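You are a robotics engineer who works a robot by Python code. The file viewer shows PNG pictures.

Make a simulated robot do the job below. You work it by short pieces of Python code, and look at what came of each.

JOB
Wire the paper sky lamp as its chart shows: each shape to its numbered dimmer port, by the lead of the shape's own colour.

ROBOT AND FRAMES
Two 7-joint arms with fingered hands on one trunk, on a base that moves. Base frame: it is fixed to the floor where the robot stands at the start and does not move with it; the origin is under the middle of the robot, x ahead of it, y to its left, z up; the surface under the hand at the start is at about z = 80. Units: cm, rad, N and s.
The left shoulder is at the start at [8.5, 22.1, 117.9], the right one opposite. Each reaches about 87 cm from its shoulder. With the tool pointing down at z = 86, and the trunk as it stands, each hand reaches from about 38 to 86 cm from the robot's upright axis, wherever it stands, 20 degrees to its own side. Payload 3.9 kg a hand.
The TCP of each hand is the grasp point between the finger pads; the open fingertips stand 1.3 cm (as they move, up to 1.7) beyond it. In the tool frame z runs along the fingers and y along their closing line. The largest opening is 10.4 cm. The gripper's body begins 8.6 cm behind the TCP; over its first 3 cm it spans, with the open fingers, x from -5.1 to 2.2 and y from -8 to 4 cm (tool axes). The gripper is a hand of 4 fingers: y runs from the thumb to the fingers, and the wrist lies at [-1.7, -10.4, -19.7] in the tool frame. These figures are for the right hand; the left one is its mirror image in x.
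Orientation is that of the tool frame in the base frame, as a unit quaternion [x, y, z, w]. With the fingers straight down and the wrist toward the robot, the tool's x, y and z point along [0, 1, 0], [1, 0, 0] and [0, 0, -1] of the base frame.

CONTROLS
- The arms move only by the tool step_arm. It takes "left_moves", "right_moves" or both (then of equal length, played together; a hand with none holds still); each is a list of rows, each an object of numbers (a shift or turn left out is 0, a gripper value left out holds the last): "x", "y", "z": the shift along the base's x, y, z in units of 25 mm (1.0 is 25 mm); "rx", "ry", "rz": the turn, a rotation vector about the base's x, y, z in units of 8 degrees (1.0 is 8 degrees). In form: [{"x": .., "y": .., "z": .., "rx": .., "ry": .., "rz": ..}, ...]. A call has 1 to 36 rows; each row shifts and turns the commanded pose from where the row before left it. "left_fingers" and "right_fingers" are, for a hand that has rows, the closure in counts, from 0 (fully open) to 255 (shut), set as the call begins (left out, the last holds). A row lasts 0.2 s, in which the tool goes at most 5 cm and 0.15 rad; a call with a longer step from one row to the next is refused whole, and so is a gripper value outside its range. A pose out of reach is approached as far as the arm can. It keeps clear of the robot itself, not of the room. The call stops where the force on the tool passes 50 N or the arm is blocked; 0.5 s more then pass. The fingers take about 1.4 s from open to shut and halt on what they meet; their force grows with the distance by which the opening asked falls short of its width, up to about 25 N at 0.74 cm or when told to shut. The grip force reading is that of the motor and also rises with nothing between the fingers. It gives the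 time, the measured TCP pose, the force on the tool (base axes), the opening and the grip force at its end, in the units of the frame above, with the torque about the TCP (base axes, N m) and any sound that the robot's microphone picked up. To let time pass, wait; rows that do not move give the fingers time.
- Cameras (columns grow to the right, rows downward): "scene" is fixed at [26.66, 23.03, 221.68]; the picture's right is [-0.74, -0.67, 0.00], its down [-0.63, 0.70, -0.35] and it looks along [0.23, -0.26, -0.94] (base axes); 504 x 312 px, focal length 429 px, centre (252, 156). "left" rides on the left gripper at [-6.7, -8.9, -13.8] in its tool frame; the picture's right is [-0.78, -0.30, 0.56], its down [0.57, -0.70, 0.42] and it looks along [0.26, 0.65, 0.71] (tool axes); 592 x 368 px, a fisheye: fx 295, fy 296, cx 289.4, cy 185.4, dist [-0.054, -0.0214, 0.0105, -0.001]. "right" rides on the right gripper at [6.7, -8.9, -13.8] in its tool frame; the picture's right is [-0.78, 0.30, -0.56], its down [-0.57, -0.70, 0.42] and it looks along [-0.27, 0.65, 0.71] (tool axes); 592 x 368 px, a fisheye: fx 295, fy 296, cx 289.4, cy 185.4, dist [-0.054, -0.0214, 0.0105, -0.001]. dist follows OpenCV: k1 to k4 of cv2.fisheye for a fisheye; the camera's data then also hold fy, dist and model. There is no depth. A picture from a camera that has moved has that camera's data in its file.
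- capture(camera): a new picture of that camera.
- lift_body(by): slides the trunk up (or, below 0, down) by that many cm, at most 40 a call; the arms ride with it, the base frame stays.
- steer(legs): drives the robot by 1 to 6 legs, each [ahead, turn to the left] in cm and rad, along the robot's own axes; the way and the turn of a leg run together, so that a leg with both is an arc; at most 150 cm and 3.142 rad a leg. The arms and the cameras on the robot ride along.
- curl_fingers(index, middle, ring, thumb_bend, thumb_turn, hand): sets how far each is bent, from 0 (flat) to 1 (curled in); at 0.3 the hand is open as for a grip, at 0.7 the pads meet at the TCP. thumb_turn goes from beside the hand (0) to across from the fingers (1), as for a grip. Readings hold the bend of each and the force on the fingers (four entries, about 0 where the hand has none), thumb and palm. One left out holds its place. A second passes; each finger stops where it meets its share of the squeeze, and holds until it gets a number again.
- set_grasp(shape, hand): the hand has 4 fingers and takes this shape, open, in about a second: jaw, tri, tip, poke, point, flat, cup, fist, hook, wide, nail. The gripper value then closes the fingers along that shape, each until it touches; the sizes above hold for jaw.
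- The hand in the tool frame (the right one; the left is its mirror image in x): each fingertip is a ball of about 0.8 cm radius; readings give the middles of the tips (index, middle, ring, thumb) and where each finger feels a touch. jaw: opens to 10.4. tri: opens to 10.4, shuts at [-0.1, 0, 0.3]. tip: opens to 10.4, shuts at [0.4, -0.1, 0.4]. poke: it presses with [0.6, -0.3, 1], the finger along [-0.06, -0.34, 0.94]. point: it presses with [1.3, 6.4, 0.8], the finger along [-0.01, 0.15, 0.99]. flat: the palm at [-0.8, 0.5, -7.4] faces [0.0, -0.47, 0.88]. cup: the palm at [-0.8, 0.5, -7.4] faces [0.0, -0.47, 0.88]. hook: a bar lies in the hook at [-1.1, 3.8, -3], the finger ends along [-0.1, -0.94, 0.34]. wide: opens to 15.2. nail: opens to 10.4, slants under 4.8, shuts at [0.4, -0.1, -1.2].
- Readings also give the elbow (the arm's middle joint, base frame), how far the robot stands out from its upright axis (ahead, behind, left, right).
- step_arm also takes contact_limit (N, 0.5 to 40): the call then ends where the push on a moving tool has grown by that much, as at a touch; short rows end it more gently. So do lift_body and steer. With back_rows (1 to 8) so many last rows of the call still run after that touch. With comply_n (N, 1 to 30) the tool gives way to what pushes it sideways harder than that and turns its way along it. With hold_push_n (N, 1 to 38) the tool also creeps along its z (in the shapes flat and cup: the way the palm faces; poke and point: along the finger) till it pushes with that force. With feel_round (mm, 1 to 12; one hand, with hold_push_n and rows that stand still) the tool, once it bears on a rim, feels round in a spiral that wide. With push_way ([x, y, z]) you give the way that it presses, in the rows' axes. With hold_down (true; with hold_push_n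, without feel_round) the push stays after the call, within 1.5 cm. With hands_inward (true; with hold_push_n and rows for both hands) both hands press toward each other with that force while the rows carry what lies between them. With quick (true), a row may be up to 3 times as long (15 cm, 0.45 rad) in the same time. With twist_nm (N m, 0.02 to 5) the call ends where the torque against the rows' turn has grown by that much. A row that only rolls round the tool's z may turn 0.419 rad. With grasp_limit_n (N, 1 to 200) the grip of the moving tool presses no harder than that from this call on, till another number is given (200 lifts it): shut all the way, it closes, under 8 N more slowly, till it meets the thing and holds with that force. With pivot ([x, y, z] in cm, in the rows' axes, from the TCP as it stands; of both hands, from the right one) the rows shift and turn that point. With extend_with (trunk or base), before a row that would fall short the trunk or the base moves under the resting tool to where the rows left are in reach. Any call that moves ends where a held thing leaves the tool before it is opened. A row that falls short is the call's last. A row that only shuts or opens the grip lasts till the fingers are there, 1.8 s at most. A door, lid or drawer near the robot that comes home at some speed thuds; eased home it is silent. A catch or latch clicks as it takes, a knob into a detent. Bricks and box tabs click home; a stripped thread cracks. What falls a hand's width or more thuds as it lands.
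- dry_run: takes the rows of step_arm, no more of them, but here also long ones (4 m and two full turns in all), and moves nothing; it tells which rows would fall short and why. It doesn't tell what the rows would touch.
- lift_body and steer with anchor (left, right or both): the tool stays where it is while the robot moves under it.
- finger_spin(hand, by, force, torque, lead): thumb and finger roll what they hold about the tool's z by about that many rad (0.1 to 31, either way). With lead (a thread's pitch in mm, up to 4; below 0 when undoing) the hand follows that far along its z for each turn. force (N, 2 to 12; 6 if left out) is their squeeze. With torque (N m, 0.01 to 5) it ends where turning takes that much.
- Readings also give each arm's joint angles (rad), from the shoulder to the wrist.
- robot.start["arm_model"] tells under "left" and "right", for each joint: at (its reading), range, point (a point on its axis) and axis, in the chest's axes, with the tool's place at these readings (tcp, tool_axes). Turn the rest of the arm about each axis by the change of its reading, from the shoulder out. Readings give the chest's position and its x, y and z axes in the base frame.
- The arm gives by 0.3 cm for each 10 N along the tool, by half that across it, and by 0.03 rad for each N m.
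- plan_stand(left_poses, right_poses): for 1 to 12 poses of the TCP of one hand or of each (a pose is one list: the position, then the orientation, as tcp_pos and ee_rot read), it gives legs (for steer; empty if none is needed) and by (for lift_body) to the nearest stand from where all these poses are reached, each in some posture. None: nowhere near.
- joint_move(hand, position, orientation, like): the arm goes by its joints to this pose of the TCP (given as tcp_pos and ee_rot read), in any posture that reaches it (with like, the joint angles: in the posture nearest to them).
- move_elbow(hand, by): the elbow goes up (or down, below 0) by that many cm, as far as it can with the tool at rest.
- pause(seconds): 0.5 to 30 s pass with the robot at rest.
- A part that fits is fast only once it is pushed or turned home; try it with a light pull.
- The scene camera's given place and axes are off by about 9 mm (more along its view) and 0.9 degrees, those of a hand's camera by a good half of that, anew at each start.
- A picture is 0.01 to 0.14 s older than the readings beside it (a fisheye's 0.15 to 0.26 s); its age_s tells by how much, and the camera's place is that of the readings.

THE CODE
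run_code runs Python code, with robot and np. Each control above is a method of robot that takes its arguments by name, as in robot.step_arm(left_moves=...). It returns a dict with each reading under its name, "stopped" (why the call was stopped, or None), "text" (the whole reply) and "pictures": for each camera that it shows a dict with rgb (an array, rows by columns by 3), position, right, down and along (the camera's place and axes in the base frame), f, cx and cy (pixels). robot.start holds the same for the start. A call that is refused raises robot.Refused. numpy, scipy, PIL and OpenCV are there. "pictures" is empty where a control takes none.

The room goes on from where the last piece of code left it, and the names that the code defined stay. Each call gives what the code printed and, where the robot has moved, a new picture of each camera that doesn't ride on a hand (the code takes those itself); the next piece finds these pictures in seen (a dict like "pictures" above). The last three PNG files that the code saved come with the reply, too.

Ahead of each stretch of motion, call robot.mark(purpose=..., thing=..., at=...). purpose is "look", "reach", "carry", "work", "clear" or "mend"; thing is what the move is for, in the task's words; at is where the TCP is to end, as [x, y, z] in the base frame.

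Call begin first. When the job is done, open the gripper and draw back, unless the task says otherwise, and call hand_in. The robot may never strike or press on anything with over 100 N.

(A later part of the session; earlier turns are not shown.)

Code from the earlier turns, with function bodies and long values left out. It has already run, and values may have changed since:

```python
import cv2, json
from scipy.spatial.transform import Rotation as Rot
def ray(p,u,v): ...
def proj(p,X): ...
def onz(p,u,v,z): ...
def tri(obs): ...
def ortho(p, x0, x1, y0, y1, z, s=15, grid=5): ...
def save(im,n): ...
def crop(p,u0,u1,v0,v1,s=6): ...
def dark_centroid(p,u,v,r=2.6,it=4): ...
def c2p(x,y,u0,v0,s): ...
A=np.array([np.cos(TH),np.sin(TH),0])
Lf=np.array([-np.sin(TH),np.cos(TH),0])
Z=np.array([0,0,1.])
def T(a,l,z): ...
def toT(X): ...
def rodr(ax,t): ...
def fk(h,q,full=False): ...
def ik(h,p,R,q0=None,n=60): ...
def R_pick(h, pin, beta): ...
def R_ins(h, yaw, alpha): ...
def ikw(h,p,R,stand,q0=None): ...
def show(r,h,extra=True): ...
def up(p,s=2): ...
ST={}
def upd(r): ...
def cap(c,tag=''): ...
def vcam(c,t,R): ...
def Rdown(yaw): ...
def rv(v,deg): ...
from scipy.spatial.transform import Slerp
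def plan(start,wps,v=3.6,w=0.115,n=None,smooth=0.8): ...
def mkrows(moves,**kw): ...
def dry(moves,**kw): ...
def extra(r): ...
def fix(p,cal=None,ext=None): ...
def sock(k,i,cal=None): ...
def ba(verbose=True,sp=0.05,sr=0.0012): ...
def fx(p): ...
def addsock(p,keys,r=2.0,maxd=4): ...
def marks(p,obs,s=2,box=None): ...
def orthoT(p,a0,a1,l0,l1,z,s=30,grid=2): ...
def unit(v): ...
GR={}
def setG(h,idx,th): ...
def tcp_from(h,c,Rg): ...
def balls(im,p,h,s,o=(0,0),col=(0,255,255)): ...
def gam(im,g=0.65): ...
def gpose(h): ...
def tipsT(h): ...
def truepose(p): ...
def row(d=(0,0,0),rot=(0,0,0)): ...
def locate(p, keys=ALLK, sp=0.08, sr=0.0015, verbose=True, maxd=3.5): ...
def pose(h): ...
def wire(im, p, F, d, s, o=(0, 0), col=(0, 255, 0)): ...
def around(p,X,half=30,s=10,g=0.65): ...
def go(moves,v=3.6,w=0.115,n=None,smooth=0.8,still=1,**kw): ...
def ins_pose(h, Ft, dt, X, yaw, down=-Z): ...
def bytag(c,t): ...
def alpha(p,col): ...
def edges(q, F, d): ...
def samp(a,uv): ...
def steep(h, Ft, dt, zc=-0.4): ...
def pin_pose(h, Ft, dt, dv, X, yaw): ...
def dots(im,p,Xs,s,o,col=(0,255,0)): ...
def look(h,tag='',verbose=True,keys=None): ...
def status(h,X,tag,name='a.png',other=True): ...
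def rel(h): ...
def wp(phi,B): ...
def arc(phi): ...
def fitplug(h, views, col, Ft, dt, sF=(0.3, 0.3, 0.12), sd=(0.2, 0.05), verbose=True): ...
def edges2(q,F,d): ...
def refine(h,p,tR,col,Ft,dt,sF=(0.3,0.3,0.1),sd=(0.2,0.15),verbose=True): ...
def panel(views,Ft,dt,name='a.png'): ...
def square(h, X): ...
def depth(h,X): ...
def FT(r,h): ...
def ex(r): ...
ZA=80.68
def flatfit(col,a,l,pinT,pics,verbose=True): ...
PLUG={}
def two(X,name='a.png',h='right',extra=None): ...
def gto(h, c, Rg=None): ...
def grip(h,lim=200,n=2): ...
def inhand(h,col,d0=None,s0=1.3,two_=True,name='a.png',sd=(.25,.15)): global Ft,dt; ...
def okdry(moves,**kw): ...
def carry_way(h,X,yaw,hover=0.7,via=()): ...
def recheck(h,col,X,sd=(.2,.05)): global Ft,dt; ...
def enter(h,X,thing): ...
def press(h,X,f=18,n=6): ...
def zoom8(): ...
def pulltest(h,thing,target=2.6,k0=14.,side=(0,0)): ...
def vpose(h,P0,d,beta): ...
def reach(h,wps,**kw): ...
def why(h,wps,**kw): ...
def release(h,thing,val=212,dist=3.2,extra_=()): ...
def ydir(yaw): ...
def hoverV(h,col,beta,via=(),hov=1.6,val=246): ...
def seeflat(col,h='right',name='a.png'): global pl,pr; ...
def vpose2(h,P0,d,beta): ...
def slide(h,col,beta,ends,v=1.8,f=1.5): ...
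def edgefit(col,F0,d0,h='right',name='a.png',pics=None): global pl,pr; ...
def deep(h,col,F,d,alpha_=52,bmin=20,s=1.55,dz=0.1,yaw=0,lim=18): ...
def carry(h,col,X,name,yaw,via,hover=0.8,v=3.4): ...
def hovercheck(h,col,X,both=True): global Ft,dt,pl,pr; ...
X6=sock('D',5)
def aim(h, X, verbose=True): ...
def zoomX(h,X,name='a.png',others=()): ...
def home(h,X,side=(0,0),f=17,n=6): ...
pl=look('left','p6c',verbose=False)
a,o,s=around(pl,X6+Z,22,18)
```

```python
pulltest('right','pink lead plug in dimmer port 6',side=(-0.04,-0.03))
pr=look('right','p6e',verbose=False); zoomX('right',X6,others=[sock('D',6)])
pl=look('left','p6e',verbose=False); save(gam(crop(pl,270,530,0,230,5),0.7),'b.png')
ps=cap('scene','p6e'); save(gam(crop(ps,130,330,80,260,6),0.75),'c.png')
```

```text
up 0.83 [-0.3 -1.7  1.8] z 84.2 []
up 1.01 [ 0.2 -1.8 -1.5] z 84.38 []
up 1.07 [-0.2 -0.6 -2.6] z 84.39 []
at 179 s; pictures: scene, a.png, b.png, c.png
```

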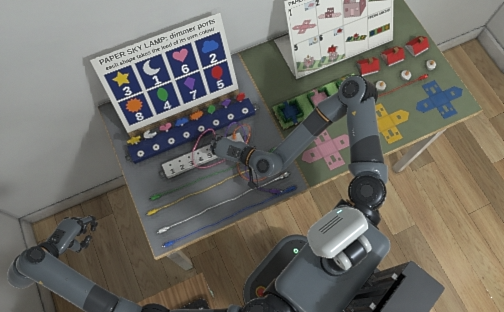

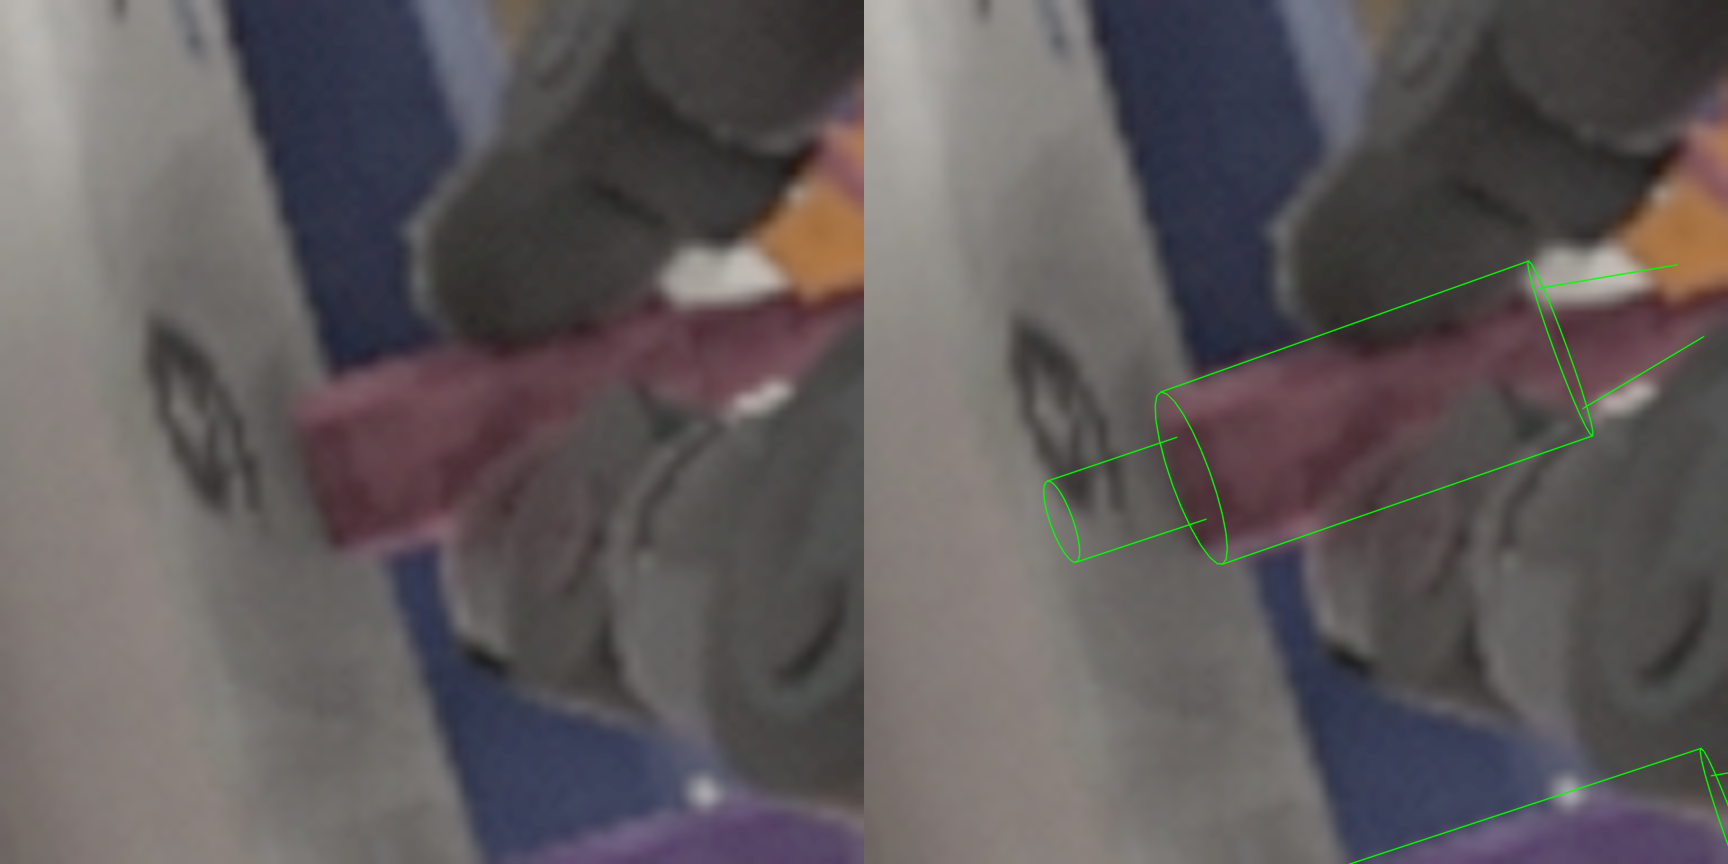

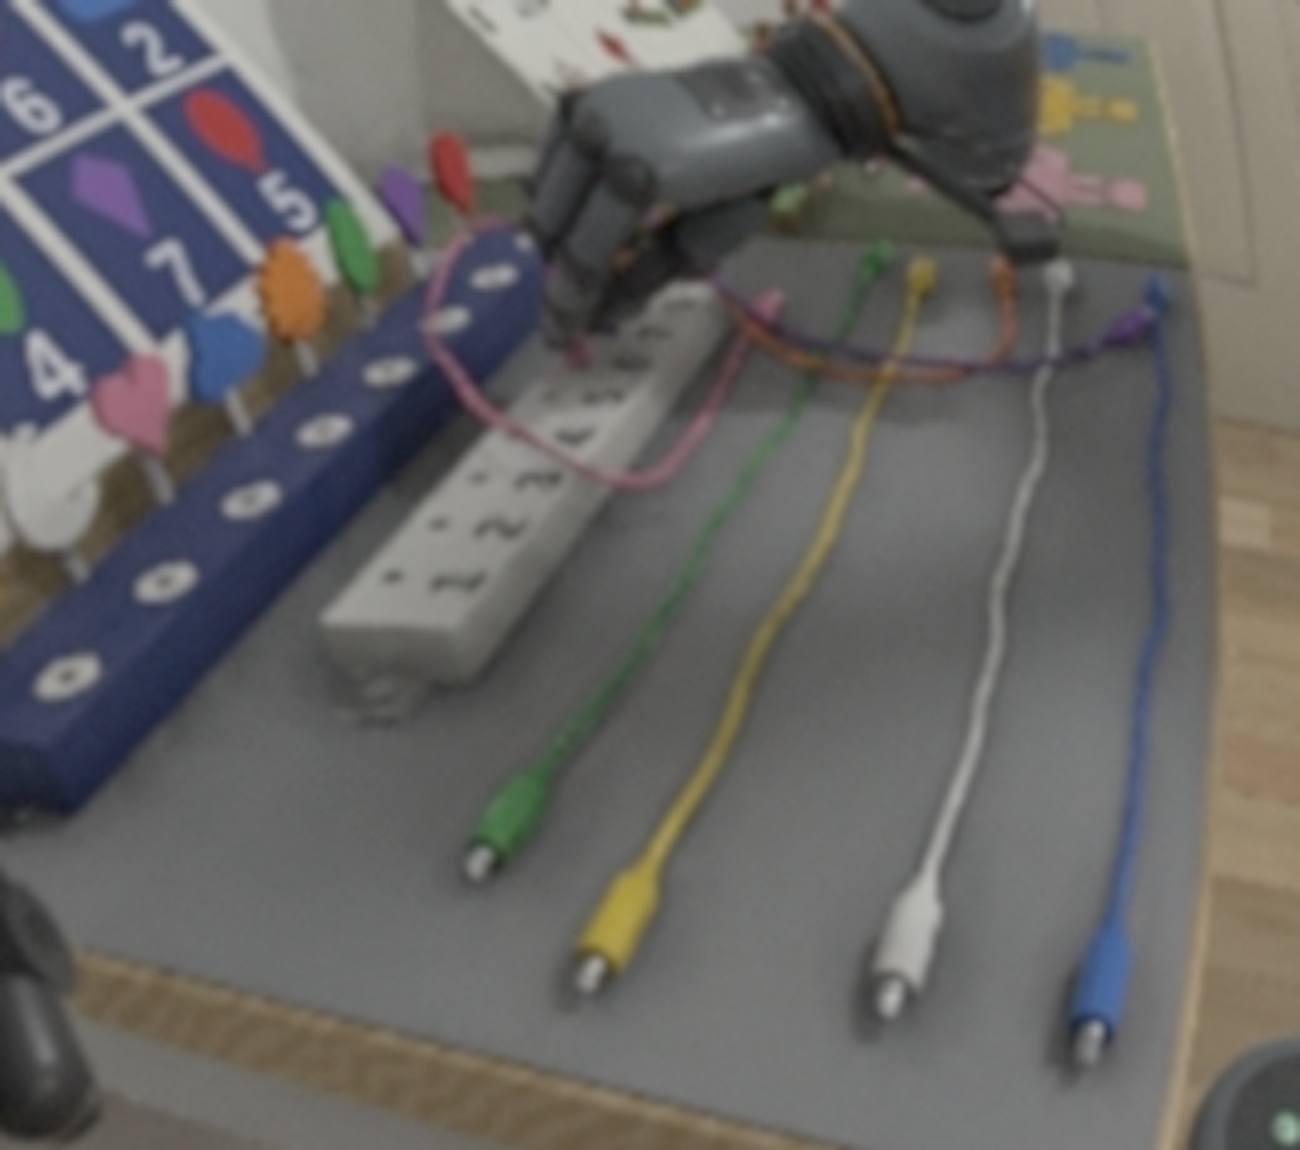

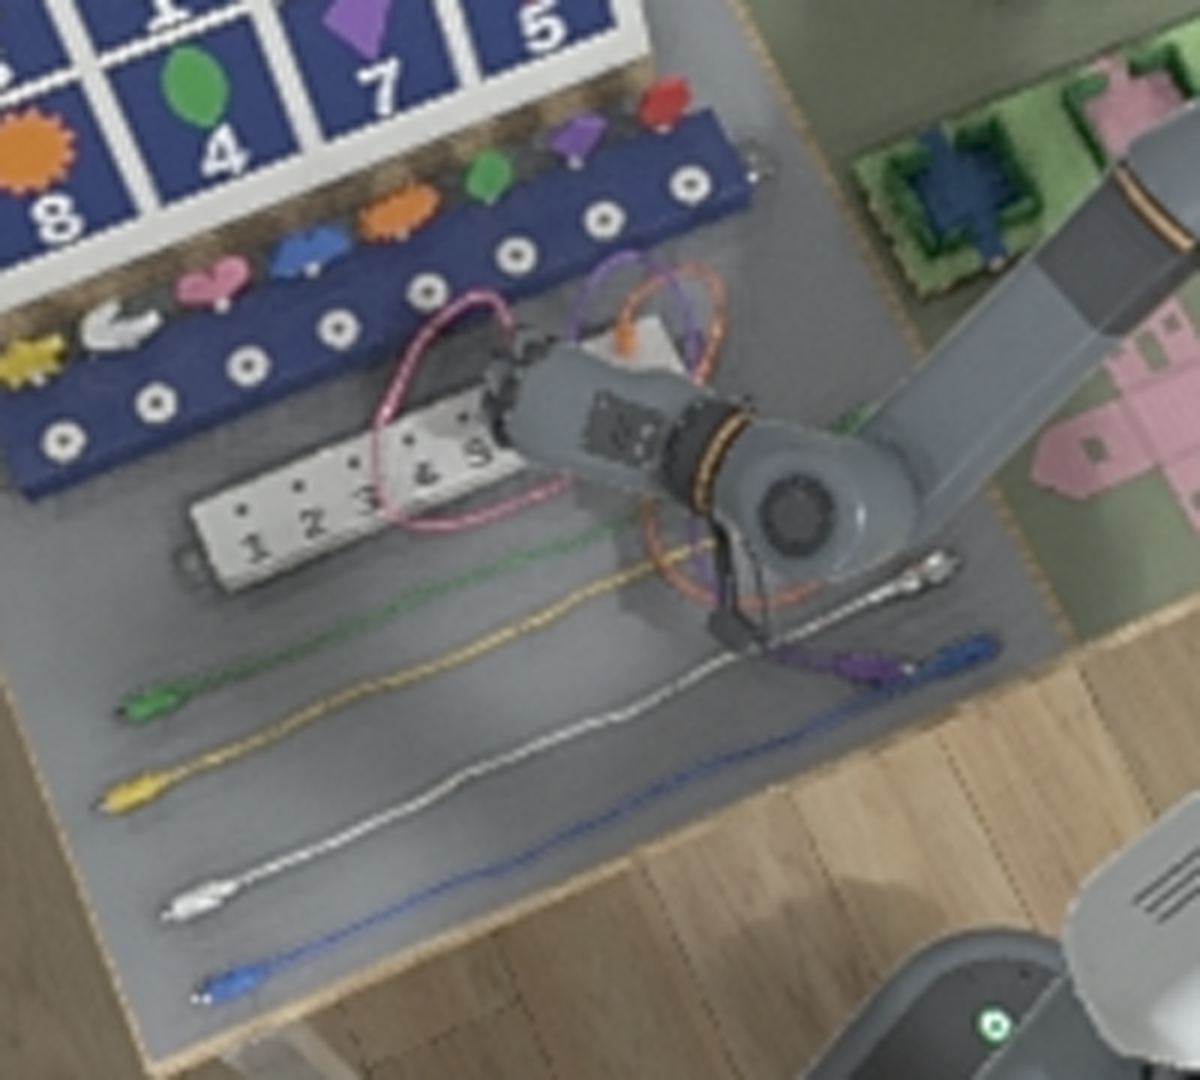

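```python
ims=[]
for c,tg in [('scene','start'),('right','start'),('right','drive'),('right','tip')]:
    p=bytag(c,tg); print(c,tg,toT(p['position']).round(1))
    ims.append(gam(orthoT(p,42,78,-28,10,80.3,s=20,grid=4),0.7))
save(np.concatenate([np.concatenate(ims[:2],1),np.concatenate(ims[2:],1)],0),'a.png')
```

```text
scene start [ 15.4  31.7 221.7]
right start [ 49.8   1.3 127.1]
right drive [ 63.4   7.  127.3]
right tip [ 49.8   1.3 127.1]
at 179 s; pictures: a.png
```

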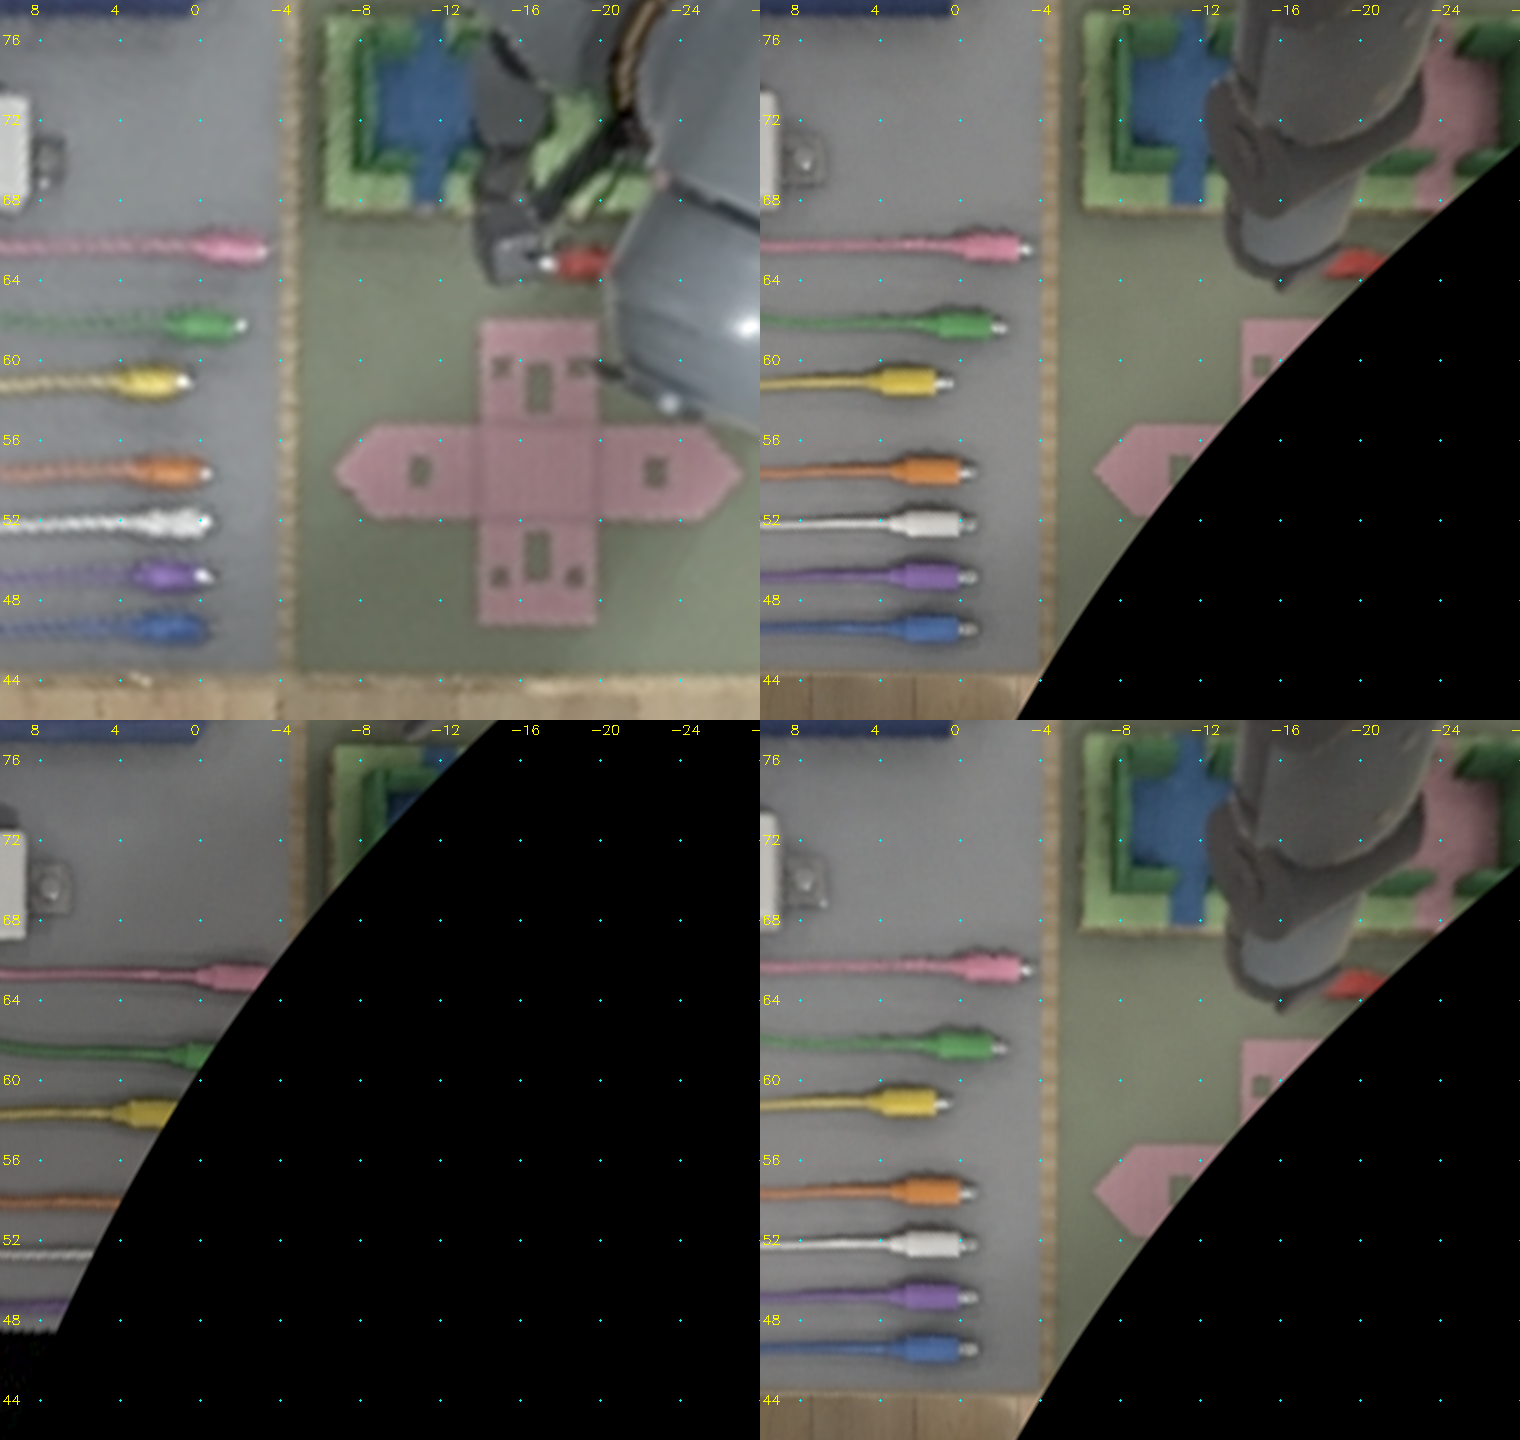

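```python
PLUG['red']=(T(64.8,-19.5,ZA),Lf.copy())
def pickpose(h,col,beta,z=81.13,s=1.5):
    c,d=PLUG[col]; P=c+(1.3-s)*d; P[2]=z
    return tcp_from(h,P,R_pick(h,d,beta))
t,R=pose('right'); Pk=pickpose('right','red',18); S_=Slerp([0,1],Rot.from_matrix([R,Pk[1]]))
way=[(t+T(-6.5,0,6.5),S_(0.05).as_matrix()),(T(61,3,92),S_(0.55).as_matrix()),(Pk[0]+T(-0.8,1.5,6.5),Pk[1]),(Pk[0]+T(-0.3,0,3),Pk[1])]
b=t-R@GR['right'][1][:,2]*3.2+T(0,0,0.8)
print(why('right',[(b,R)]+way+[Pk]))
Ed=tcp_from('right',T(69.3,39.3,83.0),R_pick('right',Lf,33)); Ec=tcp_from('right',T(69.3,39.3,83.4),R_pick('right',Lf,18))
print(why('right',[(b,R)]+way+[Pk,(Pk[0]+T(0,6,10),Pk[1]),(T(64,20,93),Pk[1]),Ec,Ed]))
```

```text
(20, "right hand would fall short: row 7, 8, 9, 10, 11, 12, 13, 14, 15, 16, 17, 18 (row 7: the arm would meet the robot's body; short by 0.5 cm and 0.035 rad; another posture of the arm reaches the last pose; with extend_with the robot looks for a place from which the rows are in reach)")
Traceback (most recent call last):
  File "code110", line 11, in <module>
    print(why('right',[(b,R)]+way+[Pk,(Pk[0]+T(0,6,10),Pk[1]),(T(64,20,93),Pk[1]),Ec,Ed]))
          ~~~^^^^^^^^^^^^^^^^^^^^^^^^^^^^^^^^^^^^^^^^^^^^^^^^^^^^^^^^^^^^^^^^^^^^^^^^^^^^
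  File "code95", line 3, in why
    a=mkrows({h:wps},**kw); r=robot.dry_run(**a); return len(a[h+'_moves']),r['text'].split('\n')[0][:330]
                              ~~~~~~~~~~~~~^^^^^
Refused: the rows must be a list of 1 to 36 entries
at 179 s; pictures: scene
```

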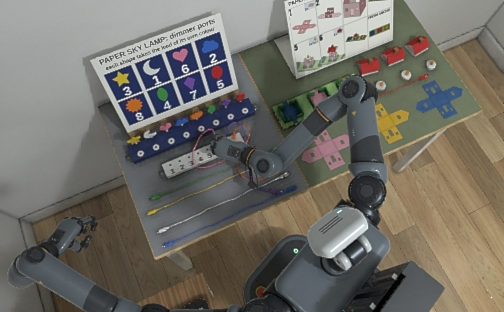

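```python
print(ST['right_joint angles'],ST['right_elbow'])
for beta in (18,25,32):
  Pk=pickpose('right','red',beta); S_=Slerp([0,1],Rot.from_matrix([R,Pk[1]]))
  for f1,f2,a_,z_ in [(0.05,0.55,61,92),(0.3,0.9,62,92),(0.0,0.2,62,92),(0.3,0.9,66,95),(0.1,0.5,66,95)]:
    way=[(t+T(-5.5,0,6.5),S_(f1).as_matrix()),(T(a_,3,z_),S_(f2).as_matrix()),(Pk[0]+T(-0.8,1.5,6.5),Pk[1]),(Pk[0]+T(-0.3,0,3),Pk[1])]
    n,tx=why('right',[(b,R)]+way+[Pk]); print(beta,f1,f2,a_,n,tx[28:200])
```

```text
[1.461, 1.206, -2.016, 2.217, -0.354, -1.117, 1.628] [43.74, -43.05, 111.05]
18 0.05 0.55 61 20  row 8, 9, 10, 11, 12, 13, 14, 15, 16, 17, 18 (row 8: the arm would meet the robot's body; short by 2.2 cm and 0.105 rad; another posture of the arm reaches the last pose; 
18 0.3 0.9 62 24  row 15, 16, 17, 18, 19, 20, 21, 22, 23, 24 (row 15: the arm would meet the robot's body; short by 2.0 cm and 0.07 rad; another posture of the arm reaches the last pose; wi
18 0.0 0.2 62 22  row 5, 6, 7, 8, 9, 10, 11, 12, 13, 14, 15, 16, 17, 18, 19 (row 5: joint 4 at its end (1 is at the shoulder); short by 0.7 cm and 0.017 rad; another posture of the arm reac
18 0.3 0.9 66 24  row 14, 15, 16, 18, 19, 20, 21, 22, 23, 24 (row 14: the arm would meet the robot's body; short by 0.4 cm and 0.017 rad; another posture of the arm reaches the last pose; w
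18 0.1 0.5 66 19  row 8, 9, 10, 11, 12, 13, 14, 15, 16, 17 (row 8: the arm would meet the robot's body; short by 2.6 cm and 0.105 rad; another posture of the arm reaches the last pose; with
25 0.05 0.55 61 20  row 7, 8, 9, 10, 11, 12, 13, 14, 15, 16, 17, 18 (row 7: the arm would meet the robot's body; short by 1.1 cm and 0.052 rad; another posture of the arm reaches the last pos
25 0.3 0.9 62 24  row 13, 14, 15, 16, 17, 18, 19, 20, 21, 22 (row 13: the arm would meet the robot's body; short by 0.6 cm and 0.035 rad; another posture of the arm reaches the last pose; w
25 0.0 0.2 62 22  row 5, 6, 7, 8, 9, 10, 11, 12, 13, 14, 15, 16, 17, 18, 19 (row 5: joint 4 at its end (1 is at the shoulder); short by 1.0 cm and 0.017 rad; another posture of the arm reac
25 0.3 0.9 66 25  row 15, 16, 17, 18, 19, 20, 21, 22, 23, 24, 25 (row 15: the arm would meet the robot's body; short by 0.6 cm and 0.035 rad; another posture of the arm reaches the last pos
25 0.1 0.5 66 20  row 8, 9, 10, 11, 12, 13, 14, 15, 16, 17, 18 (row 8: the arm would meet the robot's body; short by 2.5 cm and 0.105 rad; another posture of the arm reaches the last pose; 
32 0.05 0.55 61 21  row 7, 8, 9, 10, 11, 12, 13, 14, 15, 16, 17, 18, 19 (row 7: the arm would meet the robot's body; short by 0.9 cm and 0.052 rad; another posture of the arm reaches the last
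32 0.3 0.9 62 25  row 13, 14, 15, 16, 17, 18, 19, 20, 21, 22, 23 (row 13: the arm would meet the robot's body; short by 1.3 cm and 0.087 rad; another posture of the arm reaches the last pos
32 0.0 0.2 62 23  row 5, 6, 7, 8, 9, 10, 11, 12, 13, 14, 15, 16, 17, 18, 19, 20, 21 (row 5: joint 4 at its end (1 is at the shoulder); short by 0.7 cm and 0.017 rad; another posture of the 
32 0.3 0.9 66 25  row 16, 17, 18, 19, 20, 21, 22, 23, 24, 25 (row 16: the arm would meet the robot's body; short by 2.0 cm and 0.07 rad; another posture of the arm reaches the last pose; wi
32 0.1 0.5 66 20  row 7, 8, 9, 10, 11, 12, 13, 14, 15, 16, 17, 18 (row 7: the arm would meet the robot's body; short by 0.7 cm and 0.035 rad; another posture of the arm reaches the last pos
at 179 s; pictures: scene
```

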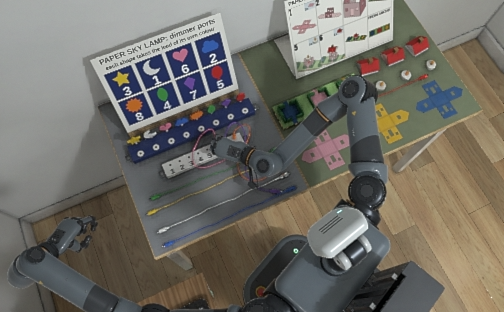

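```python
r=release('right','pink lead plug',val=214,dist=3.6)
t,R=pose('right')
robot.mark(purpose='reach',thing='red lead plug (trunk up for reach)',at=(t+11*Z).round(1).tolist())
r=upd(robot.lift_body(by=11)); print(r['stopped'],ex(r),r['chest position'],r['right_elbow'])
pr=look('right','r0'); pl=look('left','r0')
im=gam(up(pr,2),0.7).copy()
for i in (5,6,7): wire(im,pr,sock('D',i),-Z,2)
save(im,'a.png')
t,R=pose('right')
for beta in (18,25):
  Pk=pickpose('right','red',beta); S_=Slerp([0,1],Rot.from_matrix([R,Pk[1]]))
  for f2,a_,z_ in [(0.55,63,95),(0.8,63,95),(0.3,66,95)]:
    way=[(T(a_,0,z_),S_(f2).as_matrix()),(Pk[0]+T(-0.8,1.5,6.5),Pk[1]),(Pk[0]+T(-0.3,0,3),Pk[1])]
    n,tx=why('right',way+[Pk]); print(beta,f2,a_,n,tx[:200])
```

```text
release w 1.77 ('F', [0.1, -0.1, -0.2], 'mean', None) []
None [] [15.18, 0.0, 116.92] [42.85, -43.56, 123.2]
located right ['L0', 'L1', 'L2', 'L3', 'L4', 'D0', 'D1', 'D3', 'D4'] max 0.10 [ 0.138 -0.061 -0.109  0.001  0.002  0.001]
located left ['L0', 'L1', 'L2', 'D0', 'D1', 'D2', 'D3', 'D4'] max 0.27 [ 0.213  0.045 -0.01  -0.001  0.002  0.   ]
18 0.55 63 18 right hand would fall short: row 7, 8, 9, 10, 11, 12, 13, 14, 15 (row 7: the arm would meet the robot's body; short by 1.8 cm and 0.087 rad; another posture of the arm reaches the last pose; with exte
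18 0.8 63 21 right hand would fall short: row 11, 12, 13, 14, 15, 16, 17, 18 (row 11: the arm would meet the robot's body; short by 0.7 cm and 0.052 rad; another posture of the arm reaches the last pose; with exte
18 0.3 66 19 right hand would fall short: row 5, 6, 8, 10, 12 (row 5: joint 3, 4 at its end (1 is at the shoulder); short by 2.4 cm and 0.07 rad; another posture of the arm reaches the last pose; with extend_with 
25 0.55 63 19 right hand would fall short: row 7, 8, 9, 10, 11, 12, 13, 14, 15, 16 (row 7: the arm would meet the robot's body; short by 1.7 cm and 0.087 rad; another posture of the arm reaches the last pose; with 
25 0.8 63 21 right hand would fall short: row 10, 11, 12, 13, 14, 15, 16, 17, 18 (row 10: the arm would meet the robot's body; short by 0.8 cm and 0.052 rad; another posture of the arm reaches the last pose; with 
25 0.3 66 19 right hand would fall short: row 6, 8 (row 6: joint 3, 4 at its end (1 is at the shoulder); short by 3.2 cm and 0.122 rad; another posture of the arm reaches the last pose; with extend_with the robot
at 183 s; pictures: scene, a.png
```

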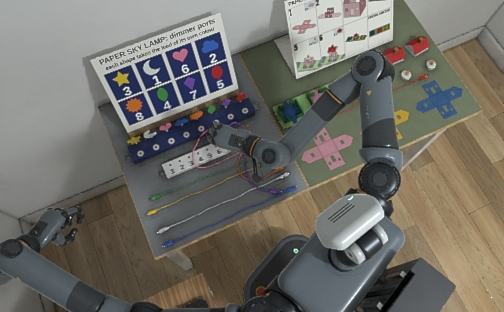

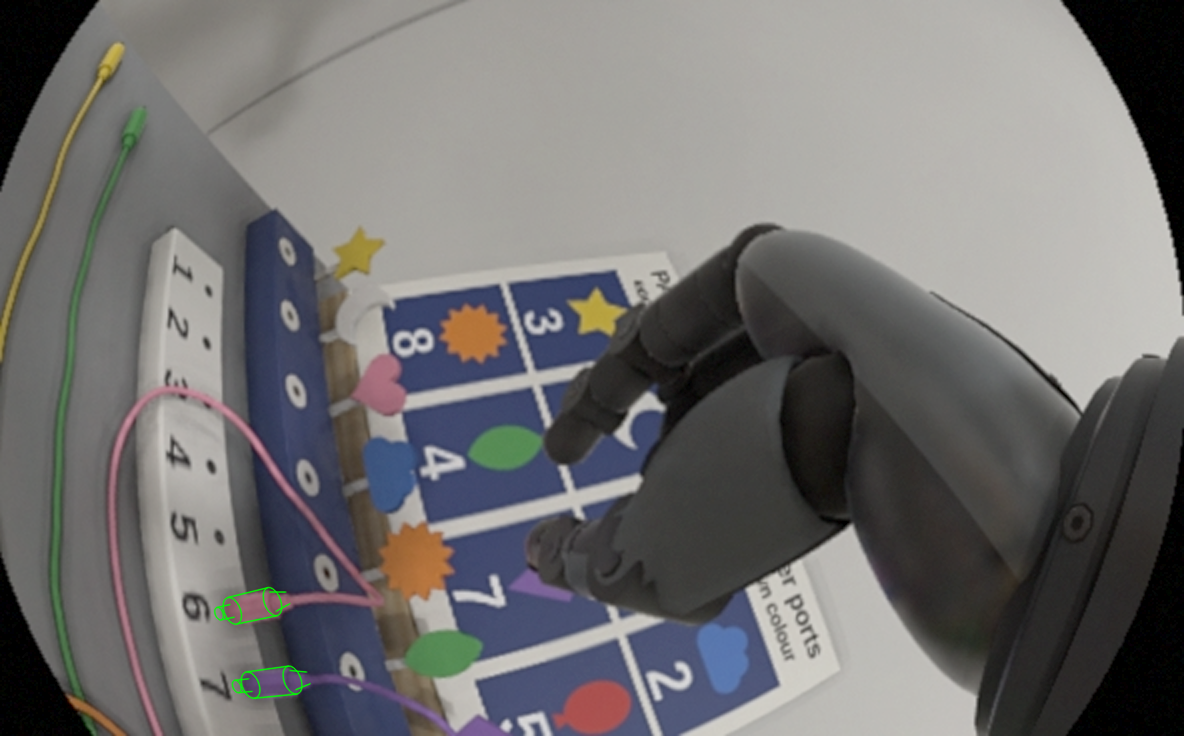

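```python
print(toT(t).round(1),ST['right_joint angles'])
Pk=pickpose('right','red',18); S_=Slerp([0,1],Rot.from_matrix([R,Pk[1]]))
for f2,a_,z_,f3,a3,z3 in [(0.5,72,97,0.9,70,92),(0.7,72,97,1,70,92),(0.3,72,96,0.7,70,91),(0.5,70,94,0.9,68,90),(0.8,70,95,1,69,90),(0.5,75,98,0.9,72,93)]:
    way=[(T(a_,2,z_),S_(f2).as_matrix()),(T(a3,-15,z3),S_(f3).as_matrix()),(Pk[0]+T(0.2,0,5.5),Pk[1]),(Pk[0]+T(-0.3,0,3),Pk[1])]
    n,tx=why('right',way+[Pk]); print(f2,a_,n,tx[:170])
q=np.array(ST['right_joint angles'])
for q0 in (q,None):
    qq,e,m,pts=ikw('right',Pk[0]+3*Z,Pk[1],(15.2,0,0,-0.5),q0); print(qq.round(2),round(e,2),round(m,2),pts[3].round(1))
```

```text
[68.4 18.4 98.7] [1.52, 1.255, -2.004, 2.349, -0.279, -1.173, 1.566]
0.5 72 19 every row is in reach
0.7 72 21 every row is in reach
0.3 72 18 every row is in reach
0.5 70 18 every row is in reach
0.8 70 22 every row is in reach
0.5 75 19 every row is in reach
[ 0.85  2.21 -1.93  2.35 -0.21 -0.46  2.67] 0.0 0.16 [  2.6 -47.9  12.6]
[-0.62  0.44  0.31  2.41  0.36 -1.23  0.92] 0.0 0.1 [ -8.6 -34.1 -21.9]
at 183 s; pictures: scene
```

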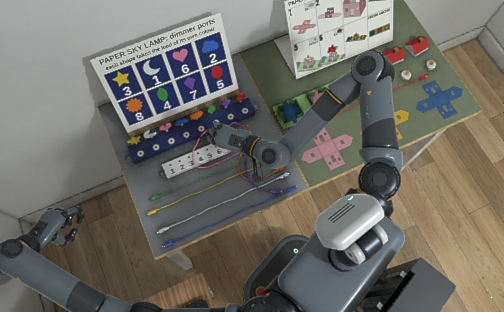

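```python
way=[(T(70,2,96),S_(0.5).as_matrix()),(T(68,-15,91),S_(0.9).as_matrix()),(Pk[0]+T(0.2,0,5.5),Pk[1]),(Pk[0]+T(-0.2,0,2.6),Pk[1])]
if okdry({'right':way}):
    robot.mark(purpose='reach',thing='red lead plug',at=Pk[0].round(1).tolist())
    r=go({'right':way},still=2,right_fingers=216)
    pr=look('right','rf',verbose=False); ps=cap('scene','rf')
    PLUG['red']=flatfit('red',64.8,-19.5,(0,1),[pr]); c,d=PLUG['red']
    a,o,s=around(pr,c,70,6); save(balls(wire(a,pr,c+1.3*d,d,s,o),pr,'right',s,o),'a.png')
    save(gam(orthoT(pr,58,74,-26,-4,80.4,s=40,grid=1),0.7),'b.png')
    print(tipsT('right').round(2),ST['right_fingertips'])
```

```text
right rows 20 err [ 0.19 -0.01 -0.03] rot 0.003 w 1.67 ff [0.0, 0.0, 0.1, 0.0, 0.1, 0.0] F [-0.3, 0.2, -1.1]
red centre [ 64.73 -18.83  80.68] dir [0.005 1.    0.   ] cost -18.2
[[ 66.56 -19.99  83.64]
 [ 63.73 -22.35  87.88]
 [ 62.56 -24.14  88.25]
 [ 63.27 -19.39  83.74]] [[0.72, 1.57, 0.43], [-1.1, -0.32, -4.53], [-2.99, -0.7, -5.53], [-0.03, -1.68, 0.28]]
at 190 s; pictures: scene, a.png, b.png
```

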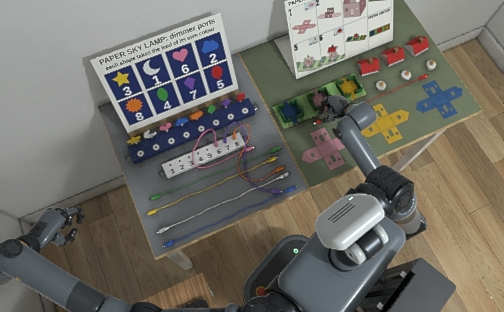

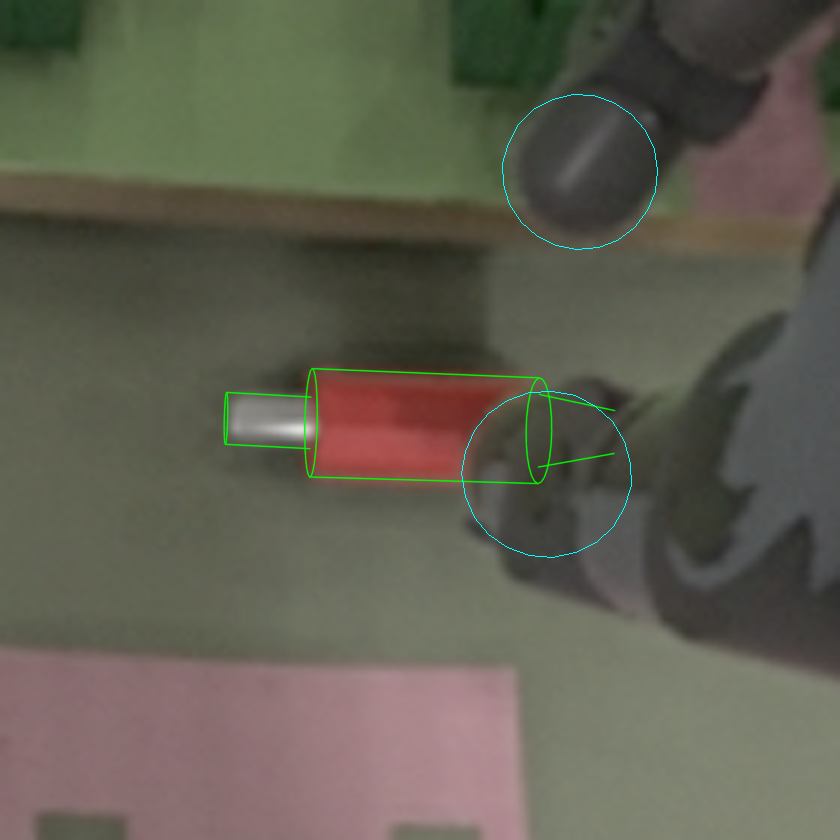

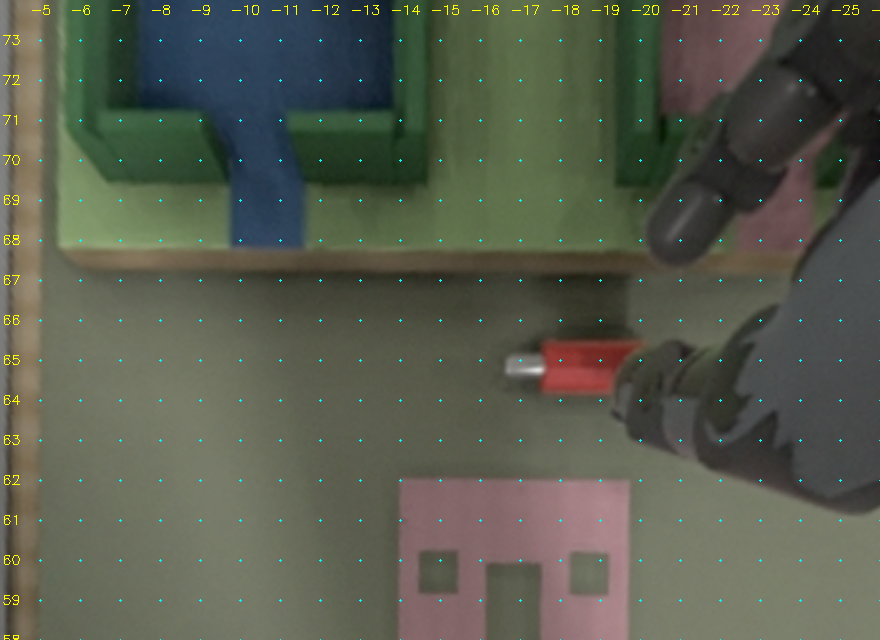

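```python
im=gam(crop(pr,250,450,80,320,5),0.5).copy(); t,R=pose('right')
for y in range(0,9):
    for z in range(-9,2):
        u=(proj(fx(pr),t+R@np.array([0.95,y,z]))-[250,80]+.5)*5-.5
        cv2.circle(im,(int(u[0]),int(u[1])),2,(0,255,255),-1)
        if z%2==0 and y%2==0: cv2.putText(im,f'{y},{z}',(int(u[0])+3,int(u[1])),0,0.45,(255,255,0),1)
save(im,'a.png'); print(toT(pr['position']).round(2),toT(R.T).round(3))
```

```text
[ 58.2  -15.03  99.69] [[ 0.395  0.863  0.315]
 [ 0.915 -0.398 -0.058]
 [ 0.076  0.311 -0.948]]
at 190 s; pictures: a.png
```

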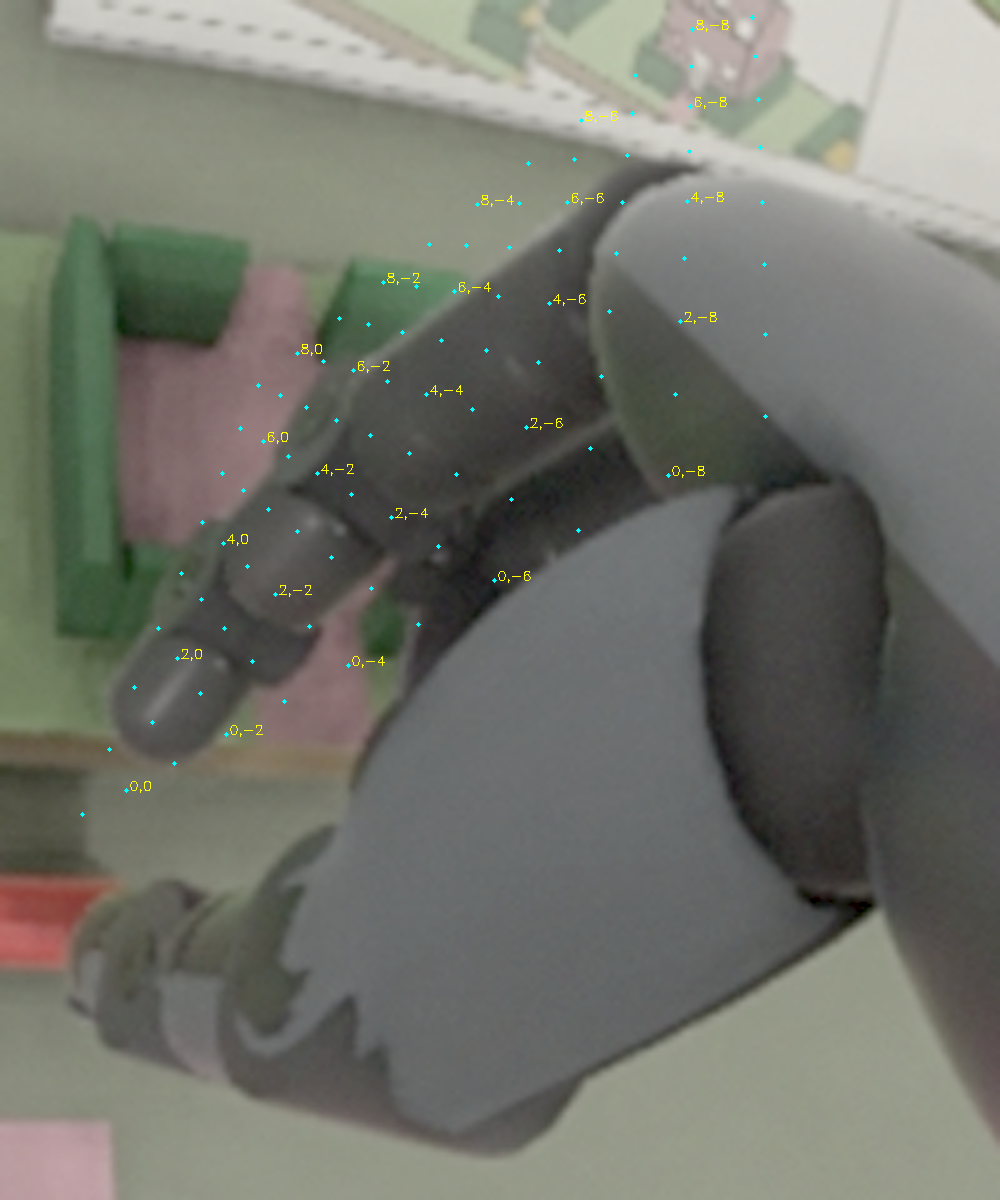

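```python
c,d=PLUG['red']; P=c-0.2*d-0.15*A; P[2]=81.05
Rg=rodr(Lf,np.radians(-3))@R_pick('right',d,17); print(toT(Rg.T).round(3))
G=tcp_from('right',P,Rg)
r=go({'right':[(G[0]+1.3*Z,G[1]),G]},v=0.6,smooth=0.3,still=1,contact_limit=2,right_fingers=223)
pr=look('right','rd',verbose=False)
a,o,s=around(pr,c,70,6); save(balls(wire(a,pr,c+1.3*d,d,s,o),pr,'right',s,o),'a.png'); print(tipsT('right').round(2),ST.get('right_touch'))
```

```text
[[-0.01   0.956  0.292]
 [ 0.999 -0.005  0.052]
 [ 0.052  0.292 -0.955]]
right rows 8 err [-0.14  0.01  0.17] rot 0.009 w 1.23 ff [0.1, 0.0, 0.0, 0.0, 0.6, 0.1] F [0.0, 0.3, 0.4]
   >> ["stopped in row 8 (right hand): the force on the tool changed by as much as was asked; the commanded pose now lies on the row's line, as far along as the tool got"]
[[ 66.02 -19.25  81.26]
 [ 63.25 -21.7   85.35]
 [ 62.04 -23.47  85.71]
 [ 63.2  -18.79  81.14]] [None, None, None, [-0.66, -1.71, 1.2]]
at 192 s; pictures: scene, a.png
```

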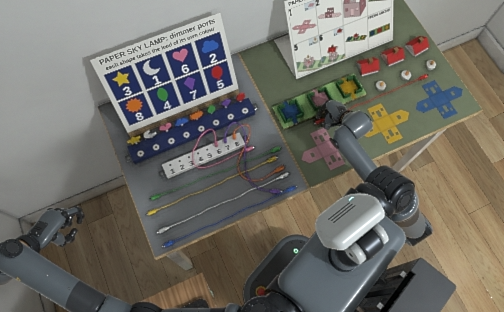

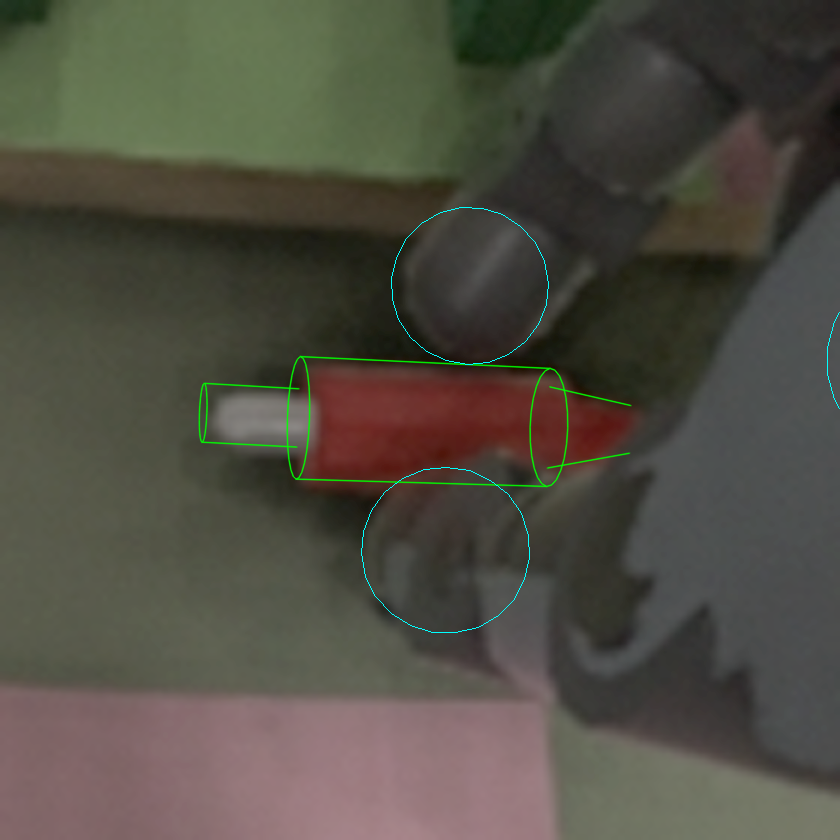

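```python
t,R=pose('right'); Rg=gpose('right')[1]
def gp(h,a,l,z,Rg): return tcp_from(h,T(a,l,z),Rg)
R1=R_pick('right',Lf,18)
wayR=[gp('right',64.7,-18.5,83.2,Rg),gp('right',65,-10,86,R1),gp('right',66,3,89.5,R1),gp('right',66,24,89.5,R1),gp('right',68.8,35,87,R1),gp('right',69.3,39.3,84.6,R1)]
print(why('right',wayR+[gp('right',69.3,39.3,82.9,R_pick('right',Lf,33))]))
```

```text
(22, 'every row is in reach')
at 192 s; pictures: scene
```

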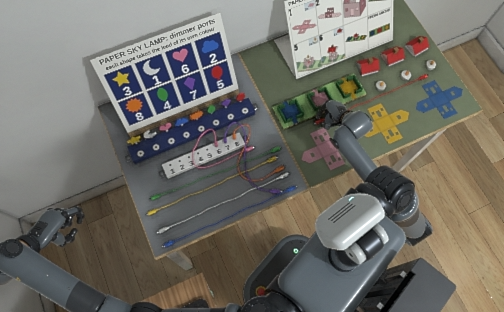

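```python
def lightpick(h,col,lift=2.0):
    r=upd(robot.step_arm(**{h+'_moves':[row()]*3,h+'_fingers':255},grasp_limit_n=5,hold_push_n=2.5,push_way=[0,0,-1]))
    print('light w',r[h+'_gripper_width'],r[h+'_finger forces'],FT(r,h),r.get(h+'_touch'),ex(r),tipsT(h)[[0,3]].round(2))
    t,R=pose(h); robot.mark(purpose='carry',thing=col+' lead plug',at=(t+lift*Z).round(1).tolist())
    r=upd(robot.step_arm(**{h+'_moves':[row(T(0,0,0.4))]+[row(T(0,0,(lift-0.4)/2))]*2+[row()]}))
    print('lift w',r[h+'_gripper_width'],r[h+'_finger forces'],FT(r,h),r.get(h+'_touch'),ex(r))
lightpick('right','red')
pr=look('right','rl',verbose=False); pl=look('left','rl',verbose=False)
t,R=pose('right'); tips=np.array(ST['right_fingertips']); cm=(tips[0]+tips[3])/2
dt=R.T@Lf; Ft=cm+1.5*dt+R.T@T(0,0,-0.45)
Ft,dt=fitplug('right',[(pr,(t,R))],'red',Ft,dt,sF=(.35,.25,.15),sd=(.25,.05)); rel('right'); print(toT(R@dt).round(2))
two(t+R@(Ft-1.3*dt),'a.png','right',extra=(t+R@Ft,R@dt))
```

```text
light w 0.19 [4.9, 0.0, 0.1, 0.0, 5.3, 0.1] ('F', [0.1, -0.4, 1.8], 'mean', [0.3, 0.6, 2.1]) [[0.52, 0.38, 0.75], None, None, [0.1, -0.62, 0.72]] [] [[ 65.43 -19.03  81.33]
 [ 63.43 -18.89  81.09]]
lift w 0.02 [0.0, 0.1, 0.0, 0.0, 0.1, 0.0] ('F', [0.5, 0.0, -0.1], 'mean', None) None ['stopped in row 4 (right hand): the held thing left the tool; the commanded pose is now the measured one']
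fit [0.246 0.359 0.022 0.038 0.005] Ft [ 1.49 -1.31  1.3 ] dt [ 0.848 -0.435  0.303] cost -7.4
pinch behind front 1.76, axis offset along closing -0.39, outward 0.55, angle to closing 10.5, alpha 72.6
[-0.03  1.   -0.02]
at 194 s; pictures: scene, a.png
```

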